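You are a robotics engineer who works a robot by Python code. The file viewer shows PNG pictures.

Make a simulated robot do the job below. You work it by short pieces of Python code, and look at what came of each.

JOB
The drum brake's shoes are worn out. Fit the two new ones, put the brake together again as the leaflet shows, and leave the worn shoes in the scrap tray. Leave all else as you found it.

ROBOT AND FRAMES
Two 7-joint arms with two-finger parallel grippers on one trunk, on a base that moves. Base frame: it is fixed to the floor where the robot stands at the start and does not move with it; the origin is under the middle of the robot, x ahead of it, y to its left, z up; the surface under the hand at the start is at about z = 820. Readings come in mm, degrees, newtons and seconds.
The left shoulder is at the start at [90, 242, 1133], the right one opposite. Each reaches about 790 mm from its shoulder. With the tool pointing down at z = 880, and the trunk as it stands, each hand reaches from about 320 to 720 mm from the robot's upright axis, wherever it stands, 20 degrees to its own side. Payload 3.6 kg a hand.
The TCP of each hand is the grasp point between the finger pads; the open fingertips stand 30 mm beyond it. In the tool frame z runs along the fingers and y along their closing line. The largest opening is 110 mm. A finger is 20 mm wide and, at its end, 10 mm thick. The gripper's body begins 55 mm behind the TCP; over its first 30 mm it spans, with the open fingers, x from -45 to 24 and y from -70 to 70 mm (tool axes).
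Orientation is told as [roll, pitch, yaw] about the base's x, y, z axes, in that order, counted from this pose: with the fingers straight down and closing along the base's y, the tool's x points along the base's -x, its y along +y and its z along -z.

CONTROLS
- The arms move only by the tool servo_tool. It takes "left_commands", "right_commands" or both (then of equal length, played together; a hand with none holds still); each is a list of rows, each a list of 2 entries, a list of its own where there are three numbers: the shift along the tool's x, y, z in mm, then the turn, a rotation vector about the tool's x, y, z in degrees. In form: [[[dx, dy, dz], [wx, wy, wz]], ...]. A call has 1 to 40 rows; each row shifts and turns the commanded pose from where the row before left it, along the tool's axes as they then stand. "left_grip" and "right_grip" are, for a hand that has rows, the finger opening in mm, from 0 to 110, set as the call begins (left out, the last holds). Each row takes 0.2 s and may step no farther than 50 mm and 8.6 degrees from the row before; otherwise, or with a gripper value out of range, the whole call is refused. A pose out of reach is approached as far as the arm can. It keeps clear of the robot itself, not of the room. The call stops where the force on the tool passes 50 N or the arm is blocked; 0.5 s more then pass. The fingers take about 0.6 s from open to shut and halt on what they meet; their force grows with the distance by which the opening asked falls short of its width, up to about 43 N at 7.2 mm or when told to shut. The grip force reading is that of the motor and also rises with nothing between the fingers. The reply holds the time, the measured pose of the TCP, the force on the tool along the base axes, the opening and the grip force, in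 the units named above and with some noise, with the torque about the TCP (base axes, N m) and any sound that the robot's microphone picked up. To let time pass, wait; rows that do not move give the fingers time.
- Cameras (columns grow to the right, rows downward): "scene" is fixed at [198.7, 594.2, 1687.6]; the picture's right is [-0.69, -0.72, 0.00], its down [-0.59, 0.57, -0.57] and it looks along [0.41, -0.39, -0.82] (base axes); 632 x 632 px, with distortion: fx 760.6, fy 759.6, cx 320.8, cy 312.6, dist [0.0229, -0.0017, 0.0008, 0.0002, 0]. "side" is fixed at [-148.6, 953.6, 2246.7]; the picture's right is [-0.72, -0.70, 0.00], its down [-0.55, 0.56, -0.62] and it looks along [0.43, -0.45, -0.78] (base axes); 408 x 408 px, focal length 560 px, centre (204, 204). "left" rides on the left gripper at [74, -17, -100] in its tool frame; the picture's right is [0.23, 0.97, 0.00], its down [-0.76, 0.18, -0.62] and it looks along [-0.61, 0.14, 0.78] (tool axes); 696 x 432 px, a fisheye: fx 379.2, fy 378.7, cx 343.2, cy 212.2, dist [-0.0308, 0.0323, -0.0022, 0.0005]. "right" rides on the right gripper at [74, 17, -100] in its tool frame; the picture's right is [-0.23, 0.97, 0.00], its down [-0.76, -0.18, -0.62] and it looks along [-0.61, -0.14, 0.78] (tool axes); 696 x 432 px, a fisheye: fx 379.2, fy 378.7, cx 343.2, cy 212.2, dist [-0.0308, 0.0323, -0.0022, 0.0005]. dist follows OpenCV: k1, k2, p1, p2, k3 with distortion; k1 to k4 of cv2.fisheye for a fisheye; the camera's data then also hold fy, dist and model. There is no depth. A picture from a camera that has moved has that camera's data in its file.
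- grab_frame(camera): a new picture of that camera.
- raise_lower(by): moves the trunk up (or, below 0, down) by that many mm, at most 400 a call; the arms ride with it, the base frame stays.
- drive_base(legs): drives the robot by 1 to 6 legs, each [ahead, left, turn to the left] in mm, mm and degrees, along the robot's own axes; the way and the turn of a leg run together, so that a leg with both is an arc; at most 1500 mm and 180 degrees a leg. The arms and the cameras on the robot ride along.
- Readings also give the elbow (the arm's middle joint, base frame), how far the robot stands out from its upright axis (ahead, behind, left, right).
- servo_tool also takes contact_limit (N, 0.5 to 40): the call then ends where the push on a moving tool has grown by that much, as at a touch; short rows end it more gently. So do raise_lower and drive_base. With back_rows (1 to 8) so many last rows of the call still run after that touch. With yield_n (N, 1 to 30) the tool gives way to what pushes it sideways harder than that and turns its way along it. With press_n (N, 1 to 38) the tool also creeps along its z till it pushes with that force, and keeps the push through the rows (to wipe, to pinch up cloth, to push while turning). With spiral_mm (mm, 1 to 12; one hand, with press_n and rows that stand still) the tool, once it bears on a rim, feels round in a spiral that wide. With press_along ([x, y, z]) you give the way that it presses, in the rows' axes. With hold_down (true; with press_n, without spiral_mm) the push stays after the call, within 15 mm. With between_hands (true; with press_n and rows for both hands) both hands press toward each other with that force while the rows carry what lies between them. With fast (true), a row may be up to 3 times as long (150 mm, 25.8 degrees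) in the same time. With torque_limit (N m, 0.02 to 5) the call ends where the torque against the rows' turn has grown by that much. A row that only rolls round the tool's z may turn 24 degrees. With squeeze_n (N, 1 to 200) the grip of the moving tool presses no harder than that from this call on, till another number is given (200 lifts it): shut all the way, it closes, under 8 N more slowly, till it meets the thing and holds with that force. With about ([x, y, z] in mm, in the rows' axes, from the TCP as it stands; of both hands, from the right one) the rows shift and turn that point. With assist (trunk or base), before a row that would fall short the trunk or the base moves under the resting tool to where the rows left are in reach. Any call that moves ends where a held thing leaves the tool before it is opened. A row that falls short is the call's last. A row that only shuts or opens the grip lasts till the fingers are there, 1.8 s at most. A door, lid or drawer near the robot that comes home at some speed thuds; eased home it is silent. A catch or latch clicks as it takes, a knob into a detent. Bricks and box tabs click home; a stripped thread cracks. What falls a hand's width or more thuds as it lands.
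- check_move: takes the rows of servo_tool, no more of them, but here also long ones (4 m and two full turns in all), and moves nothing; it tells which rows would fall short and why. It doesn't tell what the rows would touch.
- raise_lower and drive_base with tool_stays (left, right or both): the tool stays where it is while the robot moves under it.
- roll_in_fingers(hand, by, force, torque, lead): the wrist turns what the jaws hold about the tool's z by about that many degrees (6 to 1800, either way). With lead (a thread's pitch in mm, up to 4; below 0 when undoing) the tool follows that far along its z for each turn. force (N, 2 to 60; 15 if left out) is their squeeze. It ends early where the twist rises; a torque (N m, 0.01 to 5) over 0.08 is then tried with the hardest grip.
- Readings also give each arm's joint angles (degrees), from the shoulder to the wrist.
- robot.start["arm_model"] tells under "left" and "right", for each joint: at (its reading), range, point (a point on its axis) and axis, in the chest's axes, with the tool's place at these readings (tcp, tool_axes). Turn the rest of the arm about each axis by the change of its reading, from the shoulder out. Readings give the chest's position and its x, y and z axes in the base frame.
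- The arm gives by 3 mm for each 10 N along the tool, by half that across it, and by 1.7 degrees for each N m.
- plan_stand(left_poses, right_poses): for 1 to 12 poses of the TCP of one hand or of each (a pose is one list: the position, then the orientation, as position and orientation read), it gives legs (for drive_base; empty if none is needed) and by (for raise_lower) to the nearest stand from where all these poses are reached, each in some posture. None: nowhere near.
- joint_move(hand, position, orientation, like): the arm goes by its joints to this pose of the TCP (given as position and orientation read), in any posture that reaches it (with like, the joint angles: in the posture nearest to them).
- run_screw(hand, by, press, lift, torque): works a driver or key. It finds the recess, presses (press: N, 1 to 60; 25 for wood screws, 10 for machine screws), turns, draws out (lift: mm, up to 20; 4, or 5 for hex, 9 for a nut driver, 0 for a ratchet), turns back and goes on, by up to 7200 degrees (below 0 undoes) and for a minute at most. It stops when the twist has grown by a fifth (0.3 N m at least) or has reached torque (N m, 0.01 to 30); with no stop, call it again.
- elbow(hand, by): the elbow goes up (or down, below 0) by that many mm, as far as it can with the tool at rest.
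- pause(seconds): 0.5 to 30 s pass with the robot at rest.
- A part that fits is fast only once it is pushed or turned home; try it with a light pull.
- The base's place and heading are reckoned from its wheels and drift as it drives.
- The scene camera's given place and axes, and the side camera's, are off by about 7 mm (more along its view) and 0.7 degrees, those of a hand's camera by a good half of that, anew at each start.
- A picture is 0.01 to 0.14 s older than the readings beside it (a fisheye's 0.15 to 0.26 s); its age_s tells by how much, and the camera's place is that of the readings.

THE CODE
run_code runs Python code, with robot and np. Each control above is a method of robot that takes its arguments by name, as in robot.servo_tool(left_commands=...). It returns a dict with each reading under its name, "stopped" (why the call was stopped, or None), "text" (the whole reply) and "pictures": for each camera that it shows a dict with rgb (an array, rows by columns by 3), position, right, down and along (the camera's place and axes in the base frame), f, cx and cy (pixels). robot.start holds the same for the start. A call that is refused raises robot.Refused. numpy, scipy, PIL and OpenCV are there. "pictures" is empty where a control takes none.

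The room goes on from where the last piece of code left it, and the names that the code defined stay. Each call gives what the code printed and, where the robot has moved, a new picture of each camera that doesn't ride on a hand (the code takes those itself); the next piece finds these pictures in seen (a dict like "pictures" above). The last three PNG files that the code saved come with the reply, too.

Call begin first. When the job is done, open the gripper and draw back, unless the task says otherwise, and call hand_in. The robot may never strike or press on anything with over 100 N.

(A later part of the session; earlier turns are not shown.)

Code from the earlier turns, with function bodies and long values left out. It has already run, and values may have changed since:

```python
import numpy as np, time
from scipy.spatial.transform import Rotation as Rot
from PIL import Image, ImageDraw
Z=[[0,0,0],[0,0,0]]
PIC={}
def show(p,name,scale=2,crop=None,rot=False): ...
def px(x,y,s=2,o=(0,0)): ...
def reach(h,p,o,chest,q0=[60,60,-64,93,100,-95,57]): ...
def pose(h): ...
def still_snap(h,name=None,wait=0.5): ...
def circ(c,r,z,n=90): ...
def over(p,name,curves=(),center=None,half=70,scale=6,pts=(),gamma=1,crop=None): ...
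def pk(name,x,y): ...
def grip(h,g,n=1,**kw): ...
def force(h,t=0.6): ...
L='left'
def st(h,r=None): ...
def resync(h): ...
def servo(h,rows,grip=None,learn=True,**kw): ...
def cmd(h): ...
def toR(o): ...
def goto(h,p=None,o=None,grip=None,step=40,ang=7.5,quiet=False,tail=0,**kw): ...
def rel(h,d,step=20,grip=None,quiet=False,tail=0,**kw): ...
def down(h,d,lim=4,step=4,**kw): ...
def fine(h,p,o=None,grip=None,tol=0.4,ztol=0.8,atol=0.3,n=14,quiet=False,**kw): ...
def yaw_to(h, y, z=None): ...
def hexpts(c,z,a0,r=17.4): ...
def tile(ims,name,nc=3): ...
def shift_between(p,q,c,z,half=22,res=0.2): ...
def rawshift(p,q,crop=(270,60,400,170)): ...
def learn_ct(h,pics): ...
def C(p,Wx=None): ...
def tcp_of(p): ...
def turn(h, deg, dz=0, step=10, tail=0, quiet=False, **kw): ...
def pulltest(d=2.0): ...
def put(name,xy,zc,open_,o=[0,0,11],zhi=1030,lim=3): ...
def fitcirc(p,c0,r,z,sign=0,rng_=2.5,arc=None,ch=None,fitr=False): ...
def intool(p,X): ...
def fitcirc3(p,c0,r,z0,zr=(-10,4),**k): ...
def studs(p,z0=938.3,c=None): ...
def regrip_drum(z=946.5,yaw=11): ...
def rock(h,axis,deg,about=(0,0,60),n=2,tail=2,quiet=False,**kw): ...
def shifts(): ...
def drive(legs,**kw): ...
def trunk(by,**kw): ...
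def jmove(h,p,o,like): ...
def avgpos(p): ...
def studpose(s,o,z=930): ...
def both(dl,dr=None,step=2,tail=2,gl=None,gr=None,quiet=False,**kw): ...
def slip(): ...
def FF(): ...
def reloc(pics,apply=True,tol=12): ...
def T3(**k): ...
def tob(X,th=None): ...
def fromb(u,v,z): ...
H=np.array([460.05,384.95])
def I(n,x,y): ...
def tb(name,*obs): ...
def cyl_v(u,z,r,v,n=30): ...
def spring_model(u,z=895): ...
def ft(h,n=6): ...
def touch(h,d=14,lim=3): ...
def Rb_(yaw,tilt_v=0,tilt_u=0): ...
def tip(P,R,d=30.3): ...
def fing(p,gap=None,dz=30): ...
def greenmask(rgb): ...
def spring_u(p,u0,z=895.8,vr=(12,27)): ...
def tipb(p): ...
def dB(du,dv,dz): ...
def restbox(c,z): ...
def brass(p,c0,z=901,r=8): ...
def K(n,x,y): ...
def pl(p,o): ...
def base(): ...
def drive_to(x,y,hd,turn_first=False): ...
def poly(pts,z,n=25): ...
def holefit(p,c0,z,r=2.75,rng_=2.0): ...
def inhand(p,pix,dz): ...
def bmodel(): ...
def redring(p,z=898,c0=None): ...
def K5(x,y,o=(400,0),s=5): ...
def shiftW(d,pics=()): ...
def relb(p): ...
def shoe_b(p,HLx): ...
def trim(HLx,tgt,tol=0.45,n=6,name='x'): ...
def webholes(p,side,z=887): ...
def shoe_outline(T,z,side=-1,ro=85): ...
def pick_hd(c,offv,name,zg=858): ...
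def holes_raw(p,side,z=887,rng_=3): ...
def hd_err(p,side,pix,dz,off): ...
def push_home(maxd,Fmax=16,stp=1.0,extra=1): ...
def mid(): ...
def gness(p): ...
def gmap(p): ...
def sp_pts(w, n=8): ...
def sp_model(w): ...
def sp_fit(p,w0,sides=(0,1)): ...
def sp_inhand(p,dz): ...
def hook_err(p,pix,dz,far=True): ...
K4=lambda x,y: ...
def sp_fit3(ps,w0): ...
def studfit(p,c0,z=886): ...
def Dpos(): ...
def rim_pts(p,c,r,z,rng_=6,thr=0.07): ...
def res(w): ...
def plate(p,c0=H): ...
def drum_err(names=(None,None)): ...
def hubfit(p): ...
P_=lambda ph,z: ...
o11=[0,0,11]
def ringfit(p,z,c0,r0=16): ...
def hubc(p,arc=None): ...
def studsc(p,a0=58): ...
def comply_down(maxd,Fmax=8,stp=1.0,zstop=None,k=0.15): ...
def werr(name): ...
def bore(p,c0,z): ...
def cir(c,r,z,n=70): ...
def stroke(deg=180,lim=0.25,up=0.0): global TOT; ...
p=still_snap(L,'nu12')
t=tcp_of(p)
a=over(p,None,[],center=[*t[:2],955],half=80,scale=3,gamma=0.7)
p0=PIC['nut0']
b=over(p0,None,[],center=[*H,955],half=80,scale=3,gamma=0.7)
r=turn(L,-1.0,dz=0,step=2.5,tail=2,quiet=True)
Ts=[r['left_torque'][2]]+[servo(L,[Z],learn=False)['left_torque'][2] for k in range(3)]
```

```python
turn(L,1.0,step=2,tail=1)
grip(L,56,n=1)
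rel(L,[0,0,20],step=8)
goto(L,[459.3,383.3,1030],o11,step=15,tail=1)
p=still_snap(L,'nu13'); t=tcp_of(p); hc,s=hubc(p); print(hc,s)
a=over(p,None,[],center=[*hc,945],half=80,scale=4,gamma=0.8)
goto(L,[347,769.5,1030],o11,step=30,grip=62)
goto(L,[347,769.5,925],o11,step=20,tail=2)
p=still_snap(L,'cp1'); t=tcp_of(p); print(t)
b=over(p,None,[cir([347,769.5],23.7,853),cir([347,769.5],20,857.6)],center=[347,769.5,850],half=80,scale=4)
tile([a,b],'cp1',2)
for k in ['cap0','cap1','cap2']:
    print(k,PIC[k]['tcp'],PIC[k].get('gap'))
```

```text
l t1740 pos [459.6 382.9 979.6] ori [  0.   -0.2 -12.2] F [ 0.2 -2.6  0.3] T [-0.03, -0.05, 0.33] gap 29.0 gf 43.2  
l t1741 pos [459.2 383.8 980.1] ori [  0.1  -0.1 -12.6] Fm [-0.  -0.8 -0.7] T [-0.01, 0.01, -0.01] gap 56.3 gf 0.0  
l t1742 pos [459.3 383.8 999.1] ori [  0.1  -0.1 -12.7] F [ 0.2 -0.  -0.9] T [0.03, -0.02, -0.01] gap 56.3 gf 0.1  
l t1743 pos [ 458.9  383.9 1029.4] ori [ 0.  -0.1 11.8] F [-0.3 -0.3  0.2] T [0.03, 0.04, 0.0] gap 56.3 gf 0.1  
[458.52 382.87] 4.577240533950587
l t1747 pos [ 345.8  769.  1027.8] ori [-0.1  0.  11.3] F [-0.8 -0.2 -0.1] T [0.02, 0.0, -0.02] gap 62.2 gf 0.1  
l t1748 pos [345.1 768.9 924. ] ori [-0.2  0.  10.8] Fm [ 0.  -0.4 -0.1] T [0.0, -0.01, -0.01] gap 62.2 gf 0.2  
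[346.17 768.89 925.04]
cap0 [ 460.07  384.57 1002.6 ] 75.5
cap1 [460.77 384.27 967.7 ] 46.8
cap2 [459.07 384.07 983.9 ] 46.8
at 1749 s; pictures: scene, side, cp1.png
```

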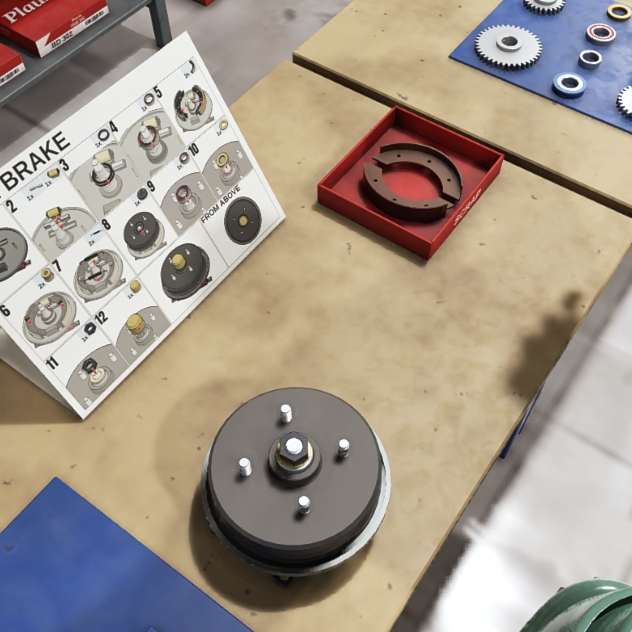

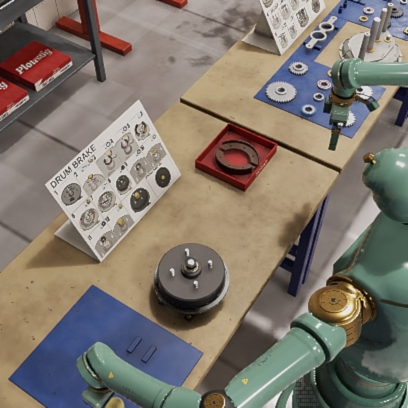

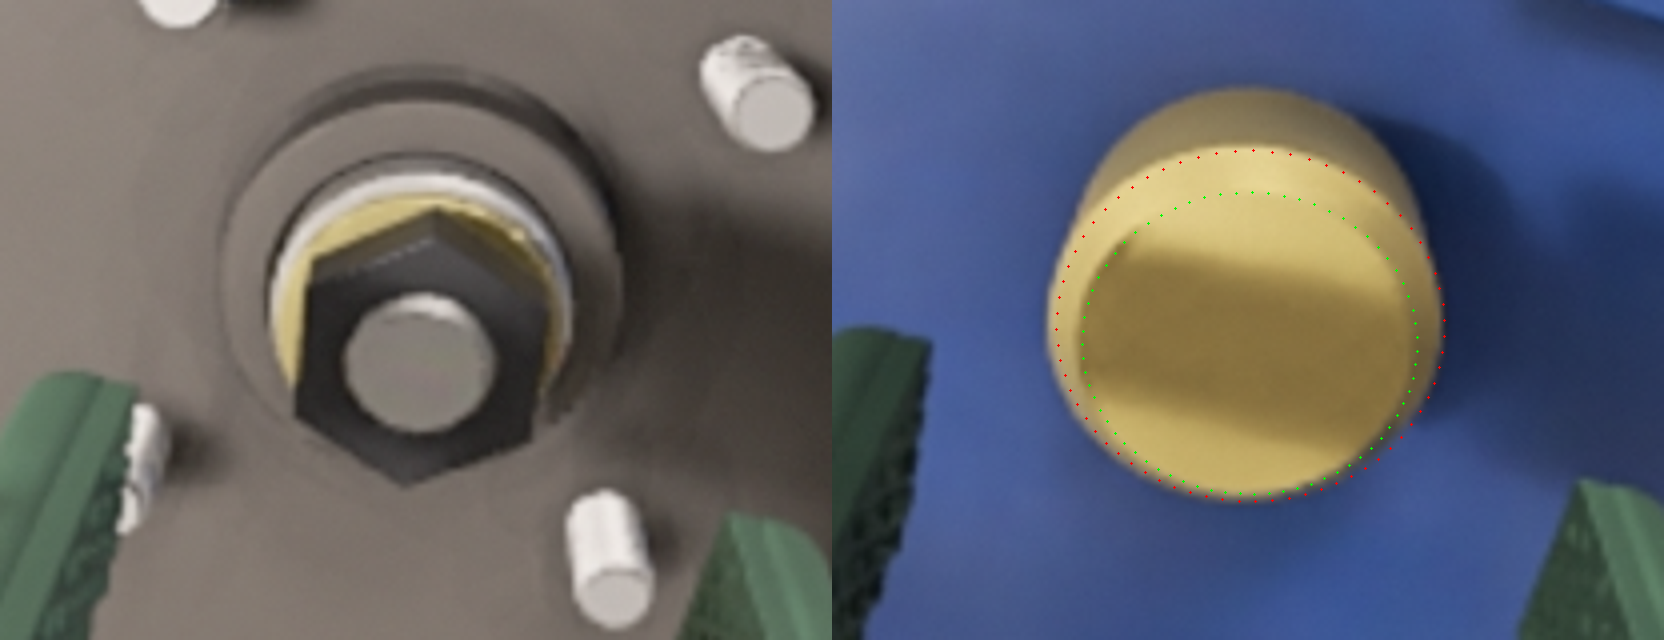

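```python
p=PIC['cp1']; t=tcp_of(p)
cc,s=fitcirc(p,[347,769],24.0,853,sign=-1,rng_=3,ch=[0.5,0.5,-1],arc=np.r_[np.arange(270,460,4)]); print(cc,s)
cc2,s=fitcirc(p,cc,24.0,824,sign=-1,rng_=3,ch=[0.5,0.5,-1],arc=np.r_[np.arange(130,250,4)]); print(cc2,s)
d=(cc+cc2)/2-t[:2]; print(d)
rel(L,[d[0],d[1],-25],step=10,learn=False,grip=66)
down(L,cmd(L)[0][2]-863,lim=4,step=5,tail=2)
p=still_snap(L,'cp2'); t=tcp_of(p); print(t)
c3,s=fitcirc(p,t[:2],24.0,853,sign=-1,rng_=4,ch=[0.5,0.5,-1],arc=np.r_[np.arange(280,445,4)]); print(c3,s,c3-t[:2])
c4,s=fitcirc(p,t[:2],24.0,824,sign=-1,rng_=4,ch=[0.5,0.5,-1],arc=np.r_[np.arange(130,250,4)]); print(c4,s,c4-t[:2])
over(p,'cp2',[cir(c3,24,853),cir(c4,24,824)],center=[*t[:2],845],half=125,scale=4)
```

```text
[346.62 768.38] 5.939719627907071
[347.11 768.7 ] 4.970663838787346
[ 0.69 -0.35]
l t1750 pos [347.3 768.4 898.6] ori [-0.2  0.  10.8] F [-0.2  0.7 -0.5] T [0.03, -0.02, -0.02] gap 65.9 gf 0.0  
l t1752 pos [346.4 769.9 861.8] ori [-0.1  0.  10.9] Fm [ 0.3 -0.1 -0.2] T [0.0, -0.02, 0.01] gap 65.9 gf 0.0  
[346.79 769.78 862.64]
[346.12 769.53] 6.314887572851786 [-0.67 -0.25]
[346.69 769.67] 5.610756980559822 [-0.1  -0.11]
at 1752 s; pictures: scene, side, cp2.png
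```

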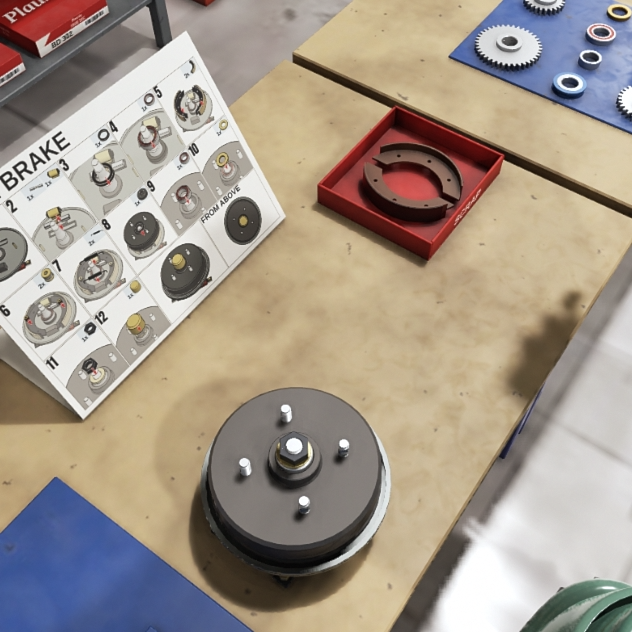

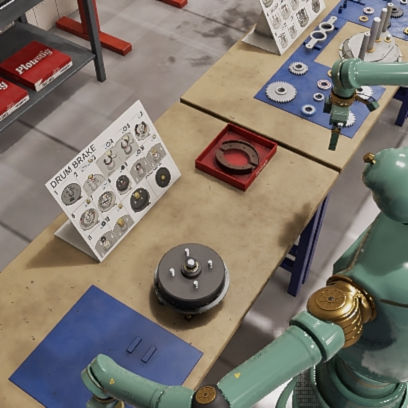

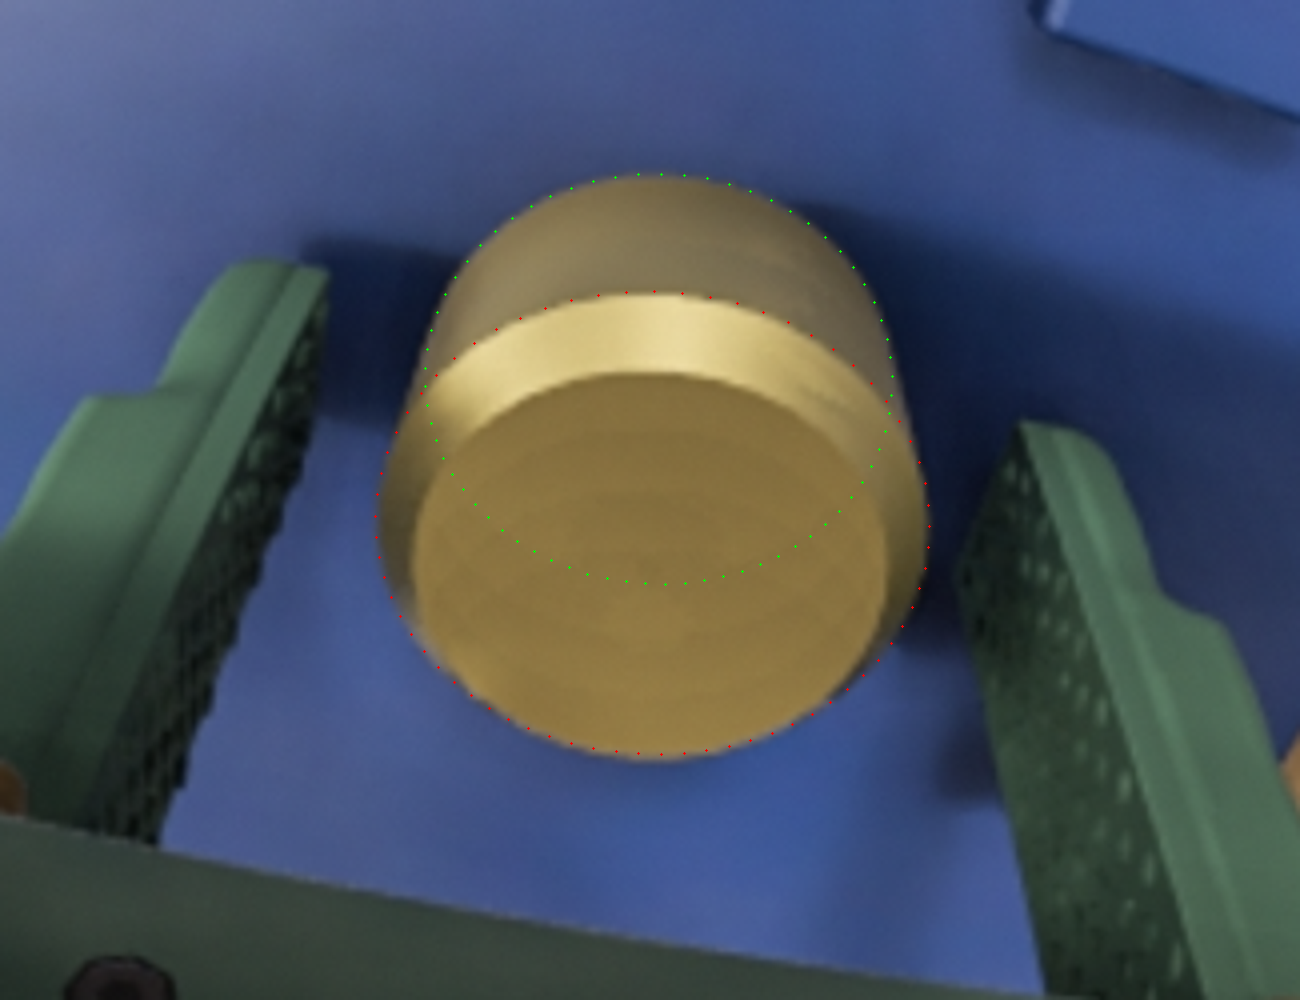

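```python
grip(L,0,n=1); servo(L,[Z,Z],learn=False); st(L)
p=still_snap(L,'cp3'); t=tcp_of(p)
c4,s=fitcirc(p,t[:2],24.0,824,sign=-1,rng_=3,ch=[0.5,0.5,-1],arc=np.r_[np.arange(130,250,4)]); print(c4,s,c4-t[:2],t)
COFF=c4-t[:2]; CZ=t[2]-824
assert 45<p['gap']<49
rel(L,[0,0,20],step=5)
goto(L,[347,769,1040],o11,step=25)
goto(L,[459.3,383.3,1040],o11,step=30)
goto(L,[459.3,383.3,1012],o11,step=10,tail=2)
p=still_snap(L,'cp4'); t=tcp_of(p)
hc,s=hubc(p,arc=np.arange(125,250,3)); print('hub',hc,s,'tcp',t,'cap',t[:2]+COFF)
over(p,'cp4',[cir(hc,27.3,932.4),cir(t[:2]+COFF,24,t[2]-CZ)],center=[*hc,965],half=125,scale=4)
```

```text
l t1754 pos [346.2 770.2 861.3] ori [-0.1  0.  10.9] Fm [ 0.3  0.1 -0.1] T [-0.01, -0.01, 0.0] gap 46.8 gf 42.6  
l t1754 pos [346.2 770.2 861.4] ori [-0.2  0.  10.9] Fm [-0.3  0.   0.1] T [0.02, -0.01, -0.02] gap 46.8 gf 43.4  
[346.59 770.08] 5.788074208736192 [0.03 0.06] [346.56 770.02 861.97]
l t1756 pos [346.  769.1 883. ] ori [-0.1  0.  10.9] F [-0.1 -0.2 -0.6] T [-0.01, -0.01, 0.01] gap 46.8 gf 42.7  
l t1758 pos [ 345.3  770.6 1039.9] ori [-0.1  0.  10.8] F [0.3 0.7 0.4] T [-0.02, -0.01, -0.01] gap 46.8 gf 42.6  
l t1761 pos [ 460.   384.6 1038.6] ori [-0.1  0.  10.9] F [-0.2 -0.9 -0.4] T [0.01, -0.05, -0.02] gap 46.8 gf 42.9  
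l t1762 pos [ 459.5  384.7 1012.2] ori [-0.1  0.  10.8] Fm [ 0.4  0.  -0.6] T [-0.03, -0.01, -0.04] gap 46.8 gf 42.7  
hub [457.84 383.65] 5.184569702877599 tcp [ 459.39  385.15 1012.34] cap [459.42 385.21]
at 1762 s; pictures: scene, side, cp4.png
```

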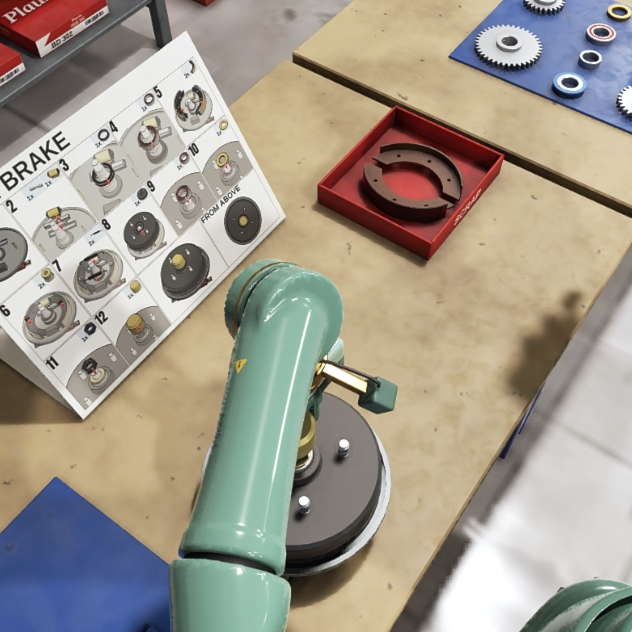

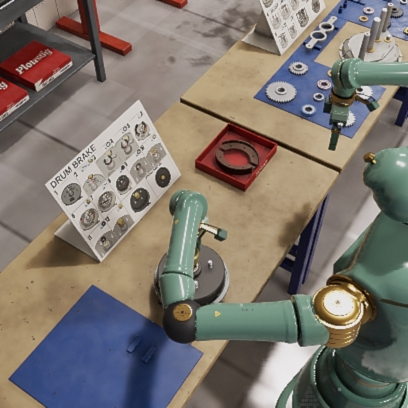

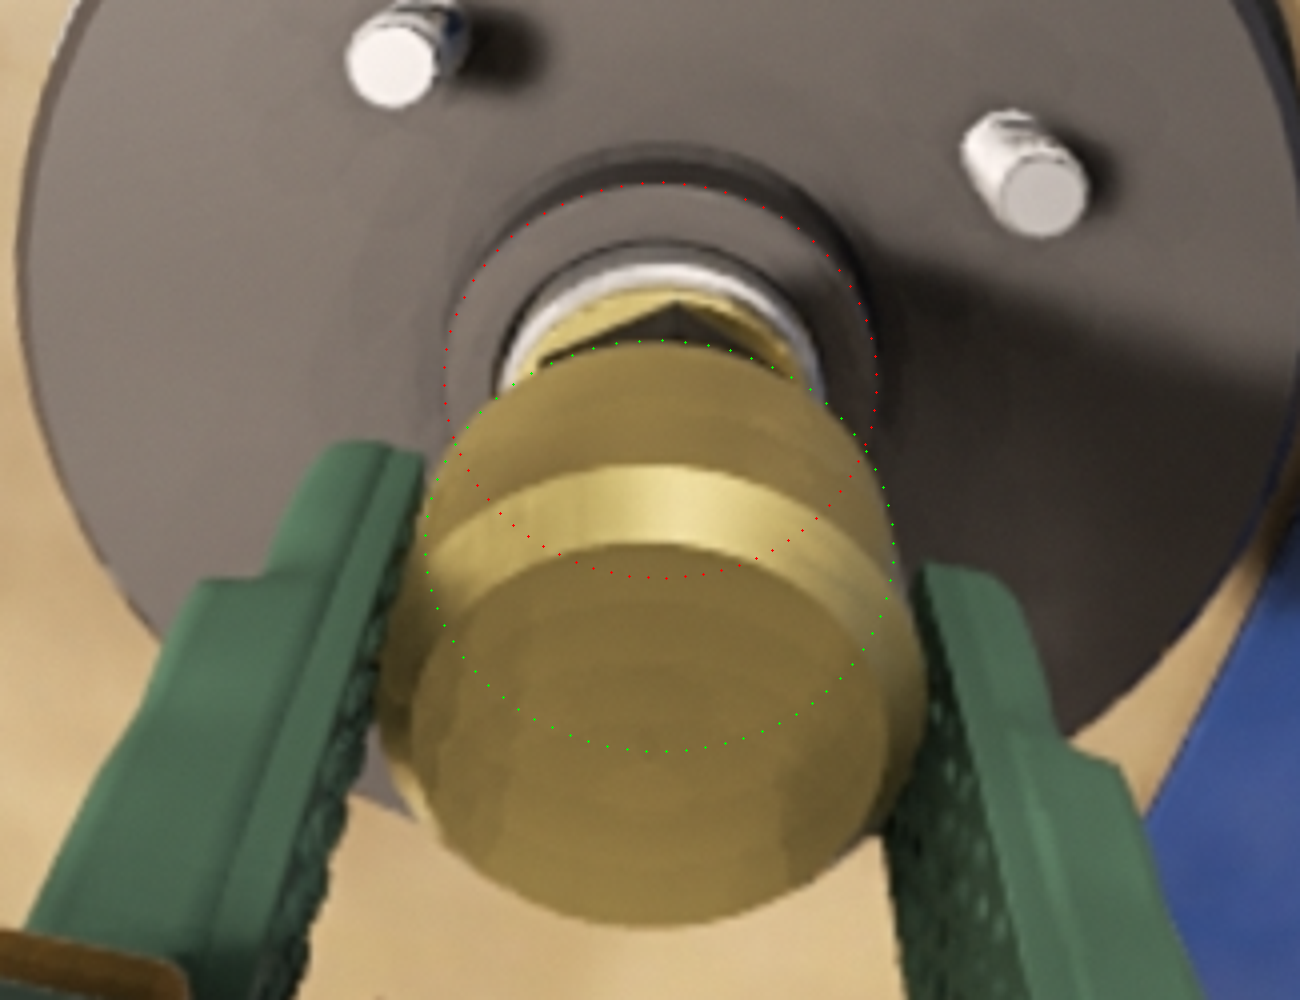

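```python
rel(L,[-0.8,-1.2,-8],step=4,learn=False)
r=down(L,18,lim=3,step=3,tail=2,learn=False)
p=still_snap(L,'cp5'); t=tcp_of(p)
hc,s=hubc(p,arc=np.arange(125,250,3)); print('hub',hc,s,'tcp',t,'cap',t[:2]+COFF)
a=over(p,None,[cir(hc,27.3,932.4),cir(t[:2]+COFF,24,t[2]-CZ)],center=[*hc,950],half=110,scale=3)
for k in ['cap1','cap2']:
    p0=PIC[k]; t0=tcp_of(p0); h0,s0=hubc(p0,arc=np.arange(125,250,3)); print(k,t0,h0,s0,Rot.from_matrix(p0['R']).as_euler('xyz',degrees=True))
b=over(PIC['cap1'],None,[],center=[*H,950],half=110,scale=3)
tile([a,b],'cp5',2)
```

```text
l t1764 pos [ 460.2  380.8 1005.1] ori [-0.2  0.  10.9] F [-0.8  0.1 -0.4] T [0.0, 0.0, -0.01] gap 46.8 gf 42.6  
l t1765 pos [459.6 382.8 987.8] ori [-0.2  0.  10.9] Fm [-0.2  0.1 -0.3] T [-0.02, 0.0, -0.01] gap 46.8 gf 43.1  
hub [458.82 382.85] 5.169503166988262 tcp [459.54 382.9  987.89] cap [459.57 382.96]
cap1 [460.1  384.83 967.56] [459.36 384.5 ] 5.423700488701923 [ 179.9    0.  -169. ]
cap2 [459.48 384.73 984.59] [459.06 385.25] 5.282434043005942 [-180.    -0.1 -169. ]
at 1766 s; pictures: scene, side, cp5.png
```

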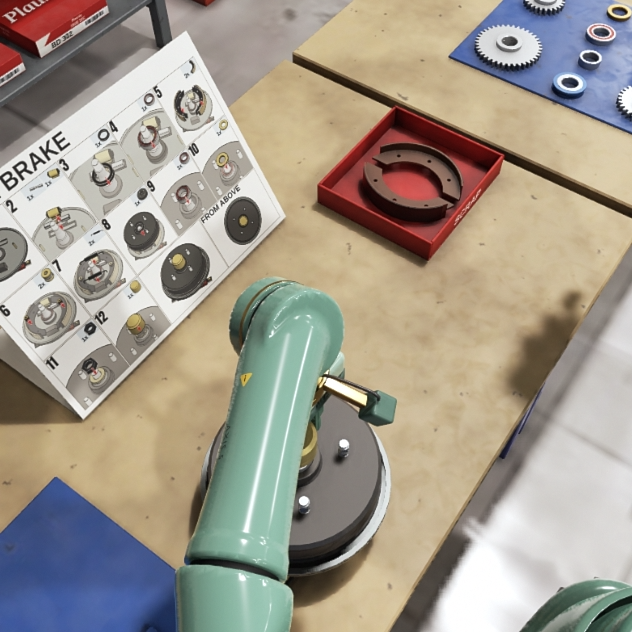

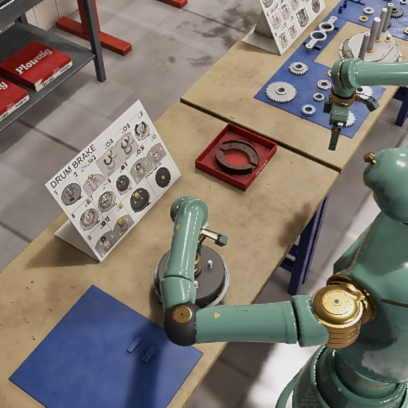

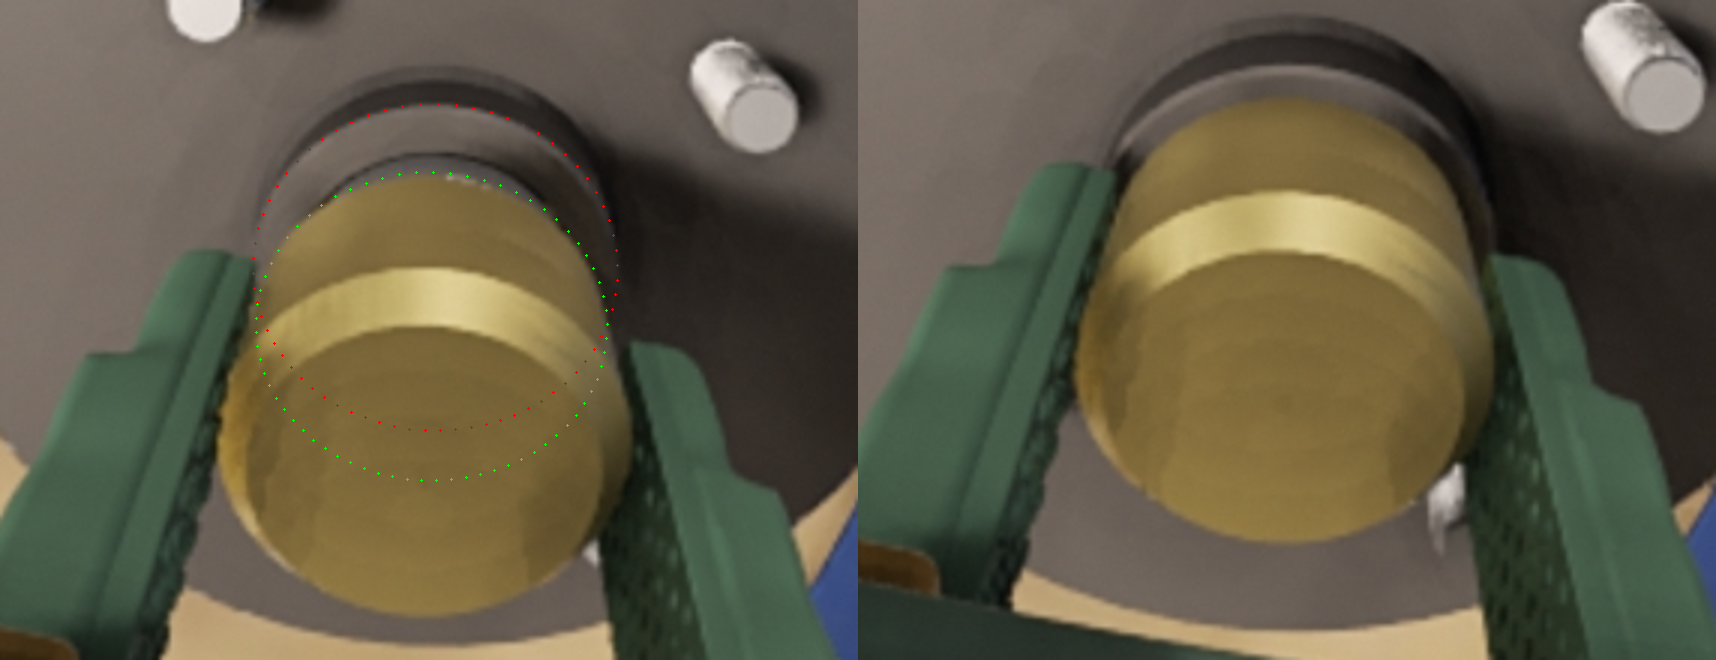

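```python
rel(L,[0,0.2,-4],step=2,learn=False,tail=2,contact_limit=4)
h=comply_down(22,Fmax=16,stp=1.0); print('heard',h)
p=still_snap(L,'cp6'); t=tcp_of(p)
hc,s=hubc(p,arc=np.arange(125,250,3)); print('hub',hc,s,'tcp',t,'cap bottom',t[2]-CZ)
a=over(p,None,[],center=[*hc,950],half=110,scale=3)
b=over(PIC['cap1'],None,[],center=[459.36,384.5,950],half=110,scale=3)
tile([a,b],'cp6',2)
```

```text
l t1767 pos [460.  380.8 983.8] ori [-0.1  0.  10.9] Fm [-0.3  0.4 -0.1] T [-0.02, 0.03, 0.0] gap 46.8 gf 42.5  
l t1768 pos [459.3 382.1 982.4] ori [-0.1  0.  10.9] Fm [-0.3 -0.3 -0.6] T [0.03, 0.01, 0.03] gap 46.8 gf 43.2  
l t1768 pos [459.6 382.7 980.7] ori [-0.1  0.  10.9] Fm [ 0.4 -0.  -1. ] T [0.03, 0.01, 0.0] gap 46.8 gf 43.3  
l t1769 pos [459.2 382.6 978.8] ori [-0.1  0.  10.9] Fm [ 0.5  0.3 -0.4] T [-0.03, 0.0, 0.02] gap 46.8 gf 43.1  
l t1770 pos [458.  382.2 978.9] ori [-0.1  0.  10.9] Fm [-0.1 -0.1 -0.3] T [0.0, 0.0, 0.06] gap 46.8 gf 42.8  
l t1770 pos [459.2 381.5 977.5] ori [-0.1  0.  10.9] Fm [-0.4  0.6 -0.5] T [0.0, -0.03, 0.0] gap 46.8 gf 43.2  
l t1771 pos [458.7 383.2 977.6] ori [-0.1  0.  10.9] Fm [ 0.6  0.1 -0.3] T [0.01, 0.04, 0.03] gap 46.8 gf 43.2  
l t1772 pos [458.7 382.4 975.4] ori [-0.1  0.  10.9] Fm [-0.1  0.3 -0.3] T [0.03, -0.01, -0.01] gap 46.8 gf 43.4  
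l t1773 pos [459.  382.9 973.8] ori [-0.1  0.  10.9] Fm [-0.3  0.2 -0.6] T [0.0, 0.03, 0.02] gap 46.8 gf 43.3  
l t1774 pos [459.  382.7 973.6] ori [ 0.1  0.1 11. ] Fm [-1.9  2.7  0.7] T [0.11, 0.06, 0.04] gap 46.8 gf 42.9  
l t1774 pos [459.7 383.  975.1] ori [ 0.   0.1 11. ] Fm [-1.4  1.3  0.3] T [0.04, 0.05, 0.04] gap 46.8 gf 42.8  
l t1775 pos [459.  383.6 973.2] ori [ 0.  0. 11.] Fm [-0.7  1.3  0.3] T [0.07, 0.01, -0.01] gap 46.8 gf 43.6  
l t1776 pos [458.8 382.8 970.1] ori [ 0.  0. 11.] Fm [-0.3  1.5 -0. ] T [0.08, 0.03, 0.0] gap 46.8 gf 43.4  
l t1776 pos [459.6 382.8 970. ] ori [-0.1  0.  11.1] Fm [ 0.3  0.7 -0.1] T [0.06, -0.02, -0.03] gap 46.8 gf 43.2  
l t1777 pos [457.4 383.2 968.4] ori [-0.1  0.  11. ] Fm [ 0.7 -0.6  1.6] T [0.01, -0.03, 0.0] gap 46.8 gf 42.9  
l t1778 pos [457.4 383.3 968.3] ori [-0.1 -0.1 11. ] Fm [ 0.7 -1.1  3.6] T [0.01, -0.01, -0.02] gap 46.8 gf 42.9  
l t1778 pos [457.4 383.2 968.3] ori [ 0.1  0.  11. ] Fm [-1.6 -0.1  8.1] T [0.13, 0.07, 0.03] gap 46.8 gf 43.3  
l t1779 pos [457.4 383.1 968.3] ori [ 0.1 -0.1 11. ] Fm [-0.3  1.5  8.6] T [0.17, 0.07, 0.01] gap 46.8 gf 42.9  
l t1780 pos [457.4 383.1 968.3] ori [ 0.1 -0.1 11. ] Fm [0.1 1.5 7.9] T [0.14, 0.07, -0.01] gap 46.8 gf 43.1  
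l t1781 pos [457.3 383.2 968.2] ori [-0.  -0.1 11. ] Fm [-0.1 -0.6 12.1] T [0.11, 0.04, 0.03] gap 46.8 gf 43.3  
l t1781 pos [457.2 383.1 968.2] ori [-0.1 -0.4 10.9] Fm [ 1.4  0.7 14.4] T [0.16, 0.09, -0.01] gap 46.8 gf 42.8  
l t1782 pos [457.4 383.1 968.2] ori [ 0.  -0.3 10.9] Fm [-0.9  1.3 14.6] T [0.16, 0.14, 0.01] gap 46.8 gf 42.7  
l t1783 pos [458.6 383.2 969.4] ori [-0.1 -0.3 10.9] Fm [-1.2  1.1 19. ] T [0.09, 0.18, 0.0] gap 46.8 gf 42.8  {'heard': 'snap'}
heard snap
hub [458.08 383.05] 5.333616308404337 tcp [459.48 383.19 969.78] cap bottom 931.80902303485
at 1783 s; pictures: scene, side, cp6.png
```

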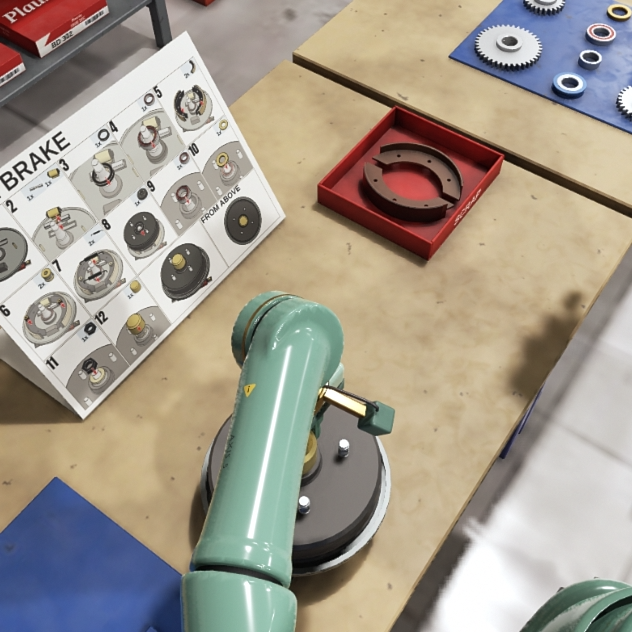

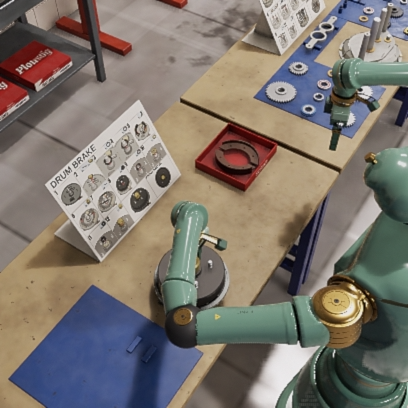

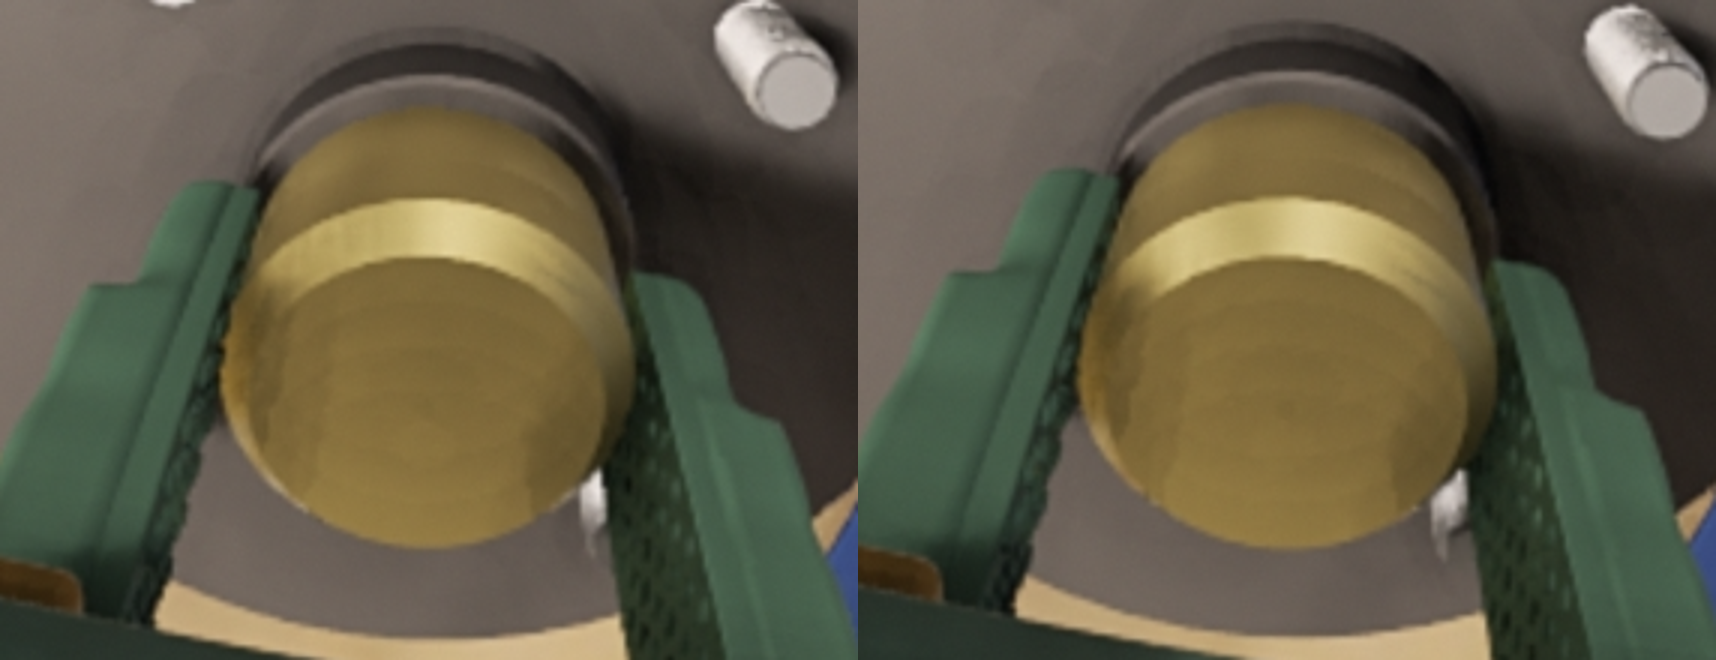

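```python
for i in range(7):
    r=rel(L,[0,0,1],step=1,learn=False,tail=2)
    if r['left_mean force'][2]<4: break
grip(L,64,n=1)
rel(L,[0,0,35],step=7,tail=1)
p=still_snap(L,'cp7'); hc,s=hubc(p,arc=np.arange(125,250,3))
a=over(p,None,[],center=[*hc,950],half=110,scale=3)
b=over(PIC['cap0'],None,[],center=[459.36,384.5,950],half=110,scale=3)
tile([a,b],'cp7',2)
goto(L,[459.3,383.3,1110],o11,step=20,grip=90,tail=1)
p=still_snap(L,'fin1'); show(p,'fin1')
print(list(PIC.keys())[:40])
```

```text
l t1784 pos [458.6 383.2 969.4] ori [-0.2 -0.3 10.8] Fm [ 0.1 -0.4 16.4] T [0.03, 0.13, 0.01] gap 46.8 gf 43.1  
l t1785 pos [458.4 383.2 969.4] ori [-0.2 -0.4 10.8] Fm [ 1.8  0.6 14.1] T [0.08, 0.07, -0.02] gap 46.8 gf 42.9  
l t1785 pos [458.4 383.2 969.4] ori [-0.2 -0.4 10.9] Fm [ 1.8  0.3 11.8] T [0.07, 0.04, -0.01] gap 46.8 gf 43.1  
l t1786 pos [458.4 383.2 969.4] ori [-0.2 -0.4 10.9] Fm [2.4 0.5 9.8] T [0.06, 0.07, -0.04] gap 46.8 gf 42.3  
l t1787 pos [458.4 383.2 969.4] ori [-0.2 -0.4 10.9] Fm [2.7 0.7 9.6] T [0.06, 0.03, -0.01] gap 46.8 gf 43.3  
l t1787 pos [458.5 383.3 969.4] ori [-0.2 -0.3 10.8] Fm [ 1.2 -1.5  5.4] T [0.09, -0.04, 0.02] gap 46.8 gf 43.2  
l t1788 pos [458.4 383.2 969.4] ori [-0.2 -0.3 10.9] Fm [ 2.2 -0.2  3.1] T [0.05, -0.05, 0.02] gap 46.8 gf 43.5  
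l t1789 pos [458.2 383.3 969.7] ori [-0.1  0.1 11. ] Fm [-0.2 -0.4 -0.1] T [0.01, -0.03, -0.01] gap 64.0 gf 0.1  
l t1791 pos [ 457.8  383.9 1001.5] ori [-0.1  0.1 11. ] F [0.1 0.2 1. ] T [-0.03, -0.01, 0.02] gap 64.0 gf 0.1  
l t1793 pos [ 460.8  380.8 1110.7] ori [-0.1  0.1 11. ] F [ 0.3 -0.   0.3] T [-0.01, 0.03, 0.04] gap 89.8 gf 0.1  
['l1', 'l2', 'l3', 'l4', 'c0', 'c1', 'c2', 'c3', 'c4', 'c5', 'c6', 'c7', 'm0', 'm1', 'm2', 'shut', 'cap0', 'cap1', 'cap2', 'x', 'capmat', 'n0', 'n1', 'n2', 'n3', 'n4', 'n5', 'n6', 'n7', 'n8', 'n9', 'n10', 'nut0', 'nut1', 'nut2', 'nut3', 'nut4', 'nutmat', 'w0', 'w1']
at 1793 s; pictures: scene, side, cp7.png, fin1.png
```

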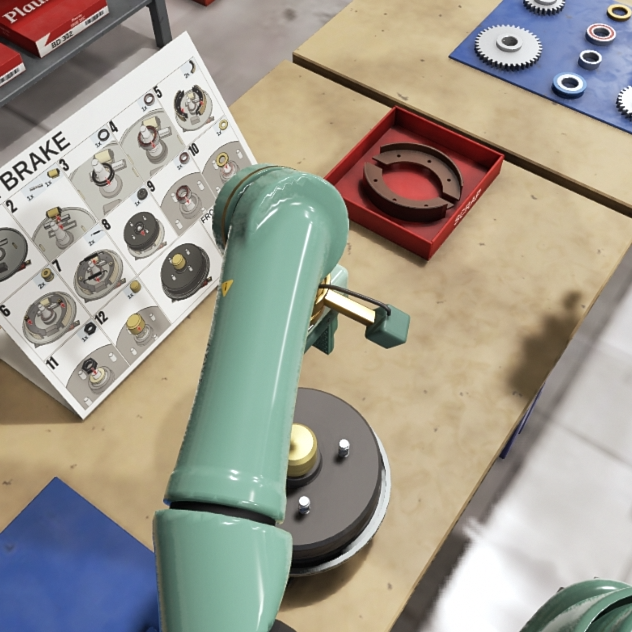

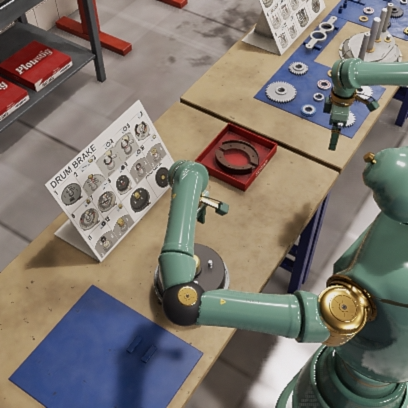

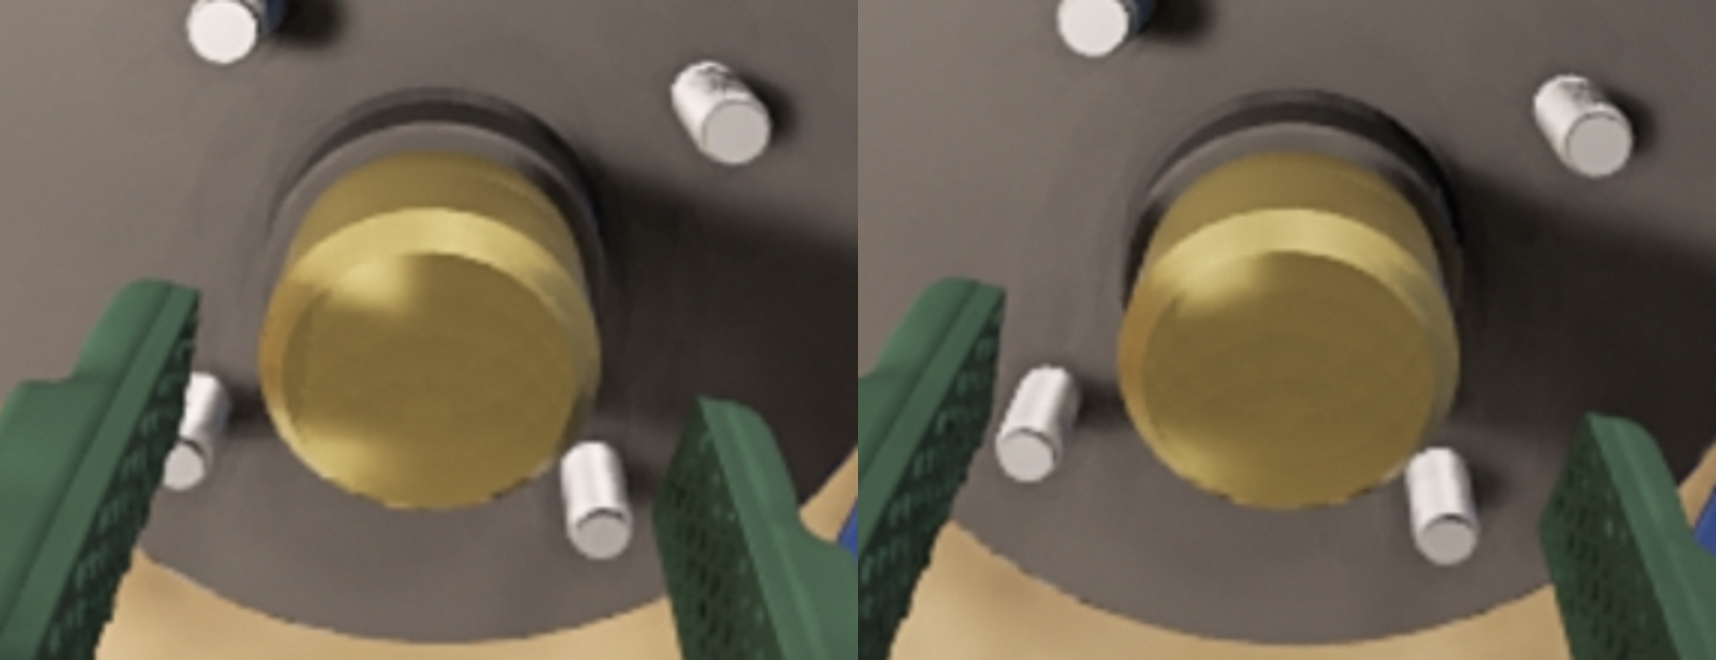

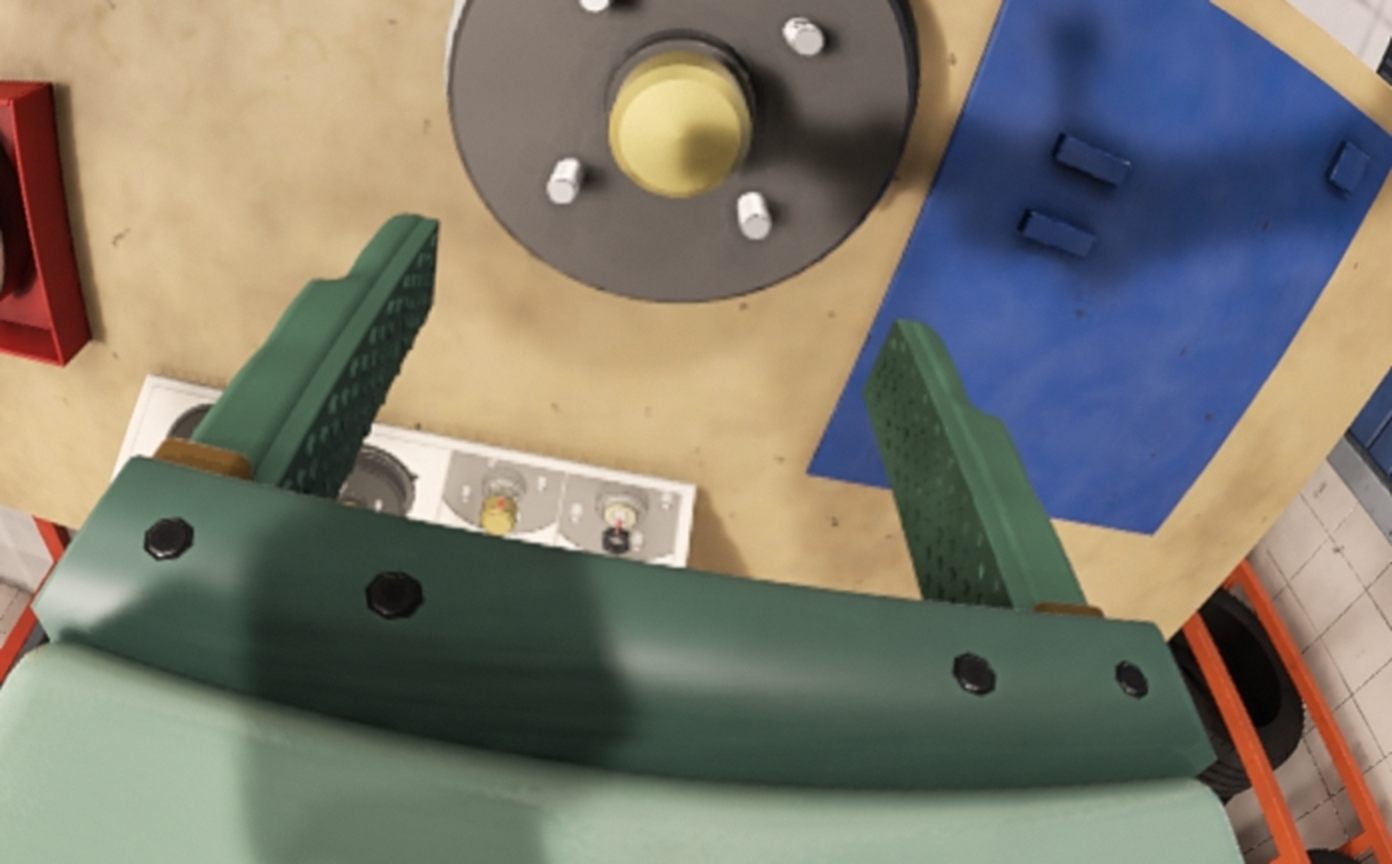

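```python
goto(L,[340,690,1130],o11,step=30,grip=110,tail=1)
p=still_snap(L,'fin2'); show(p,'fin2')
robot.pause(seconds=2)
sc=robot.grab_frame(camera='scene')['pictures']['scene']['rgb']; sd=robot.grab_frame(camera='side')['pictures']['side']['rgb']
s0=robot.start['pictures']['scene']['rgb']; d0=robot.start['pictures']['side']['rgb']
tile([Image.fromarray(s0),Image.fromarray(sc)],'cmp_scene',2)
tile([Image.fromarray(d0).resize((816,816),Image.BICUBIC),Image.fromarray(sd).resize((816,816),Image.BICUBIC)],'cmp_side',2)
```

```text
l t1796 pos [ 341.2  687.  1131.2] ori [-0.1  0.2 11. ] F [ 0.3 -0.5 -0.5] T [0.03, 0.0, 0.02] gap 109.6 gf 0.1
at 1799 s; pictures: scene, side, fin2.png, cmp_scene.png, cmp_side.png
```

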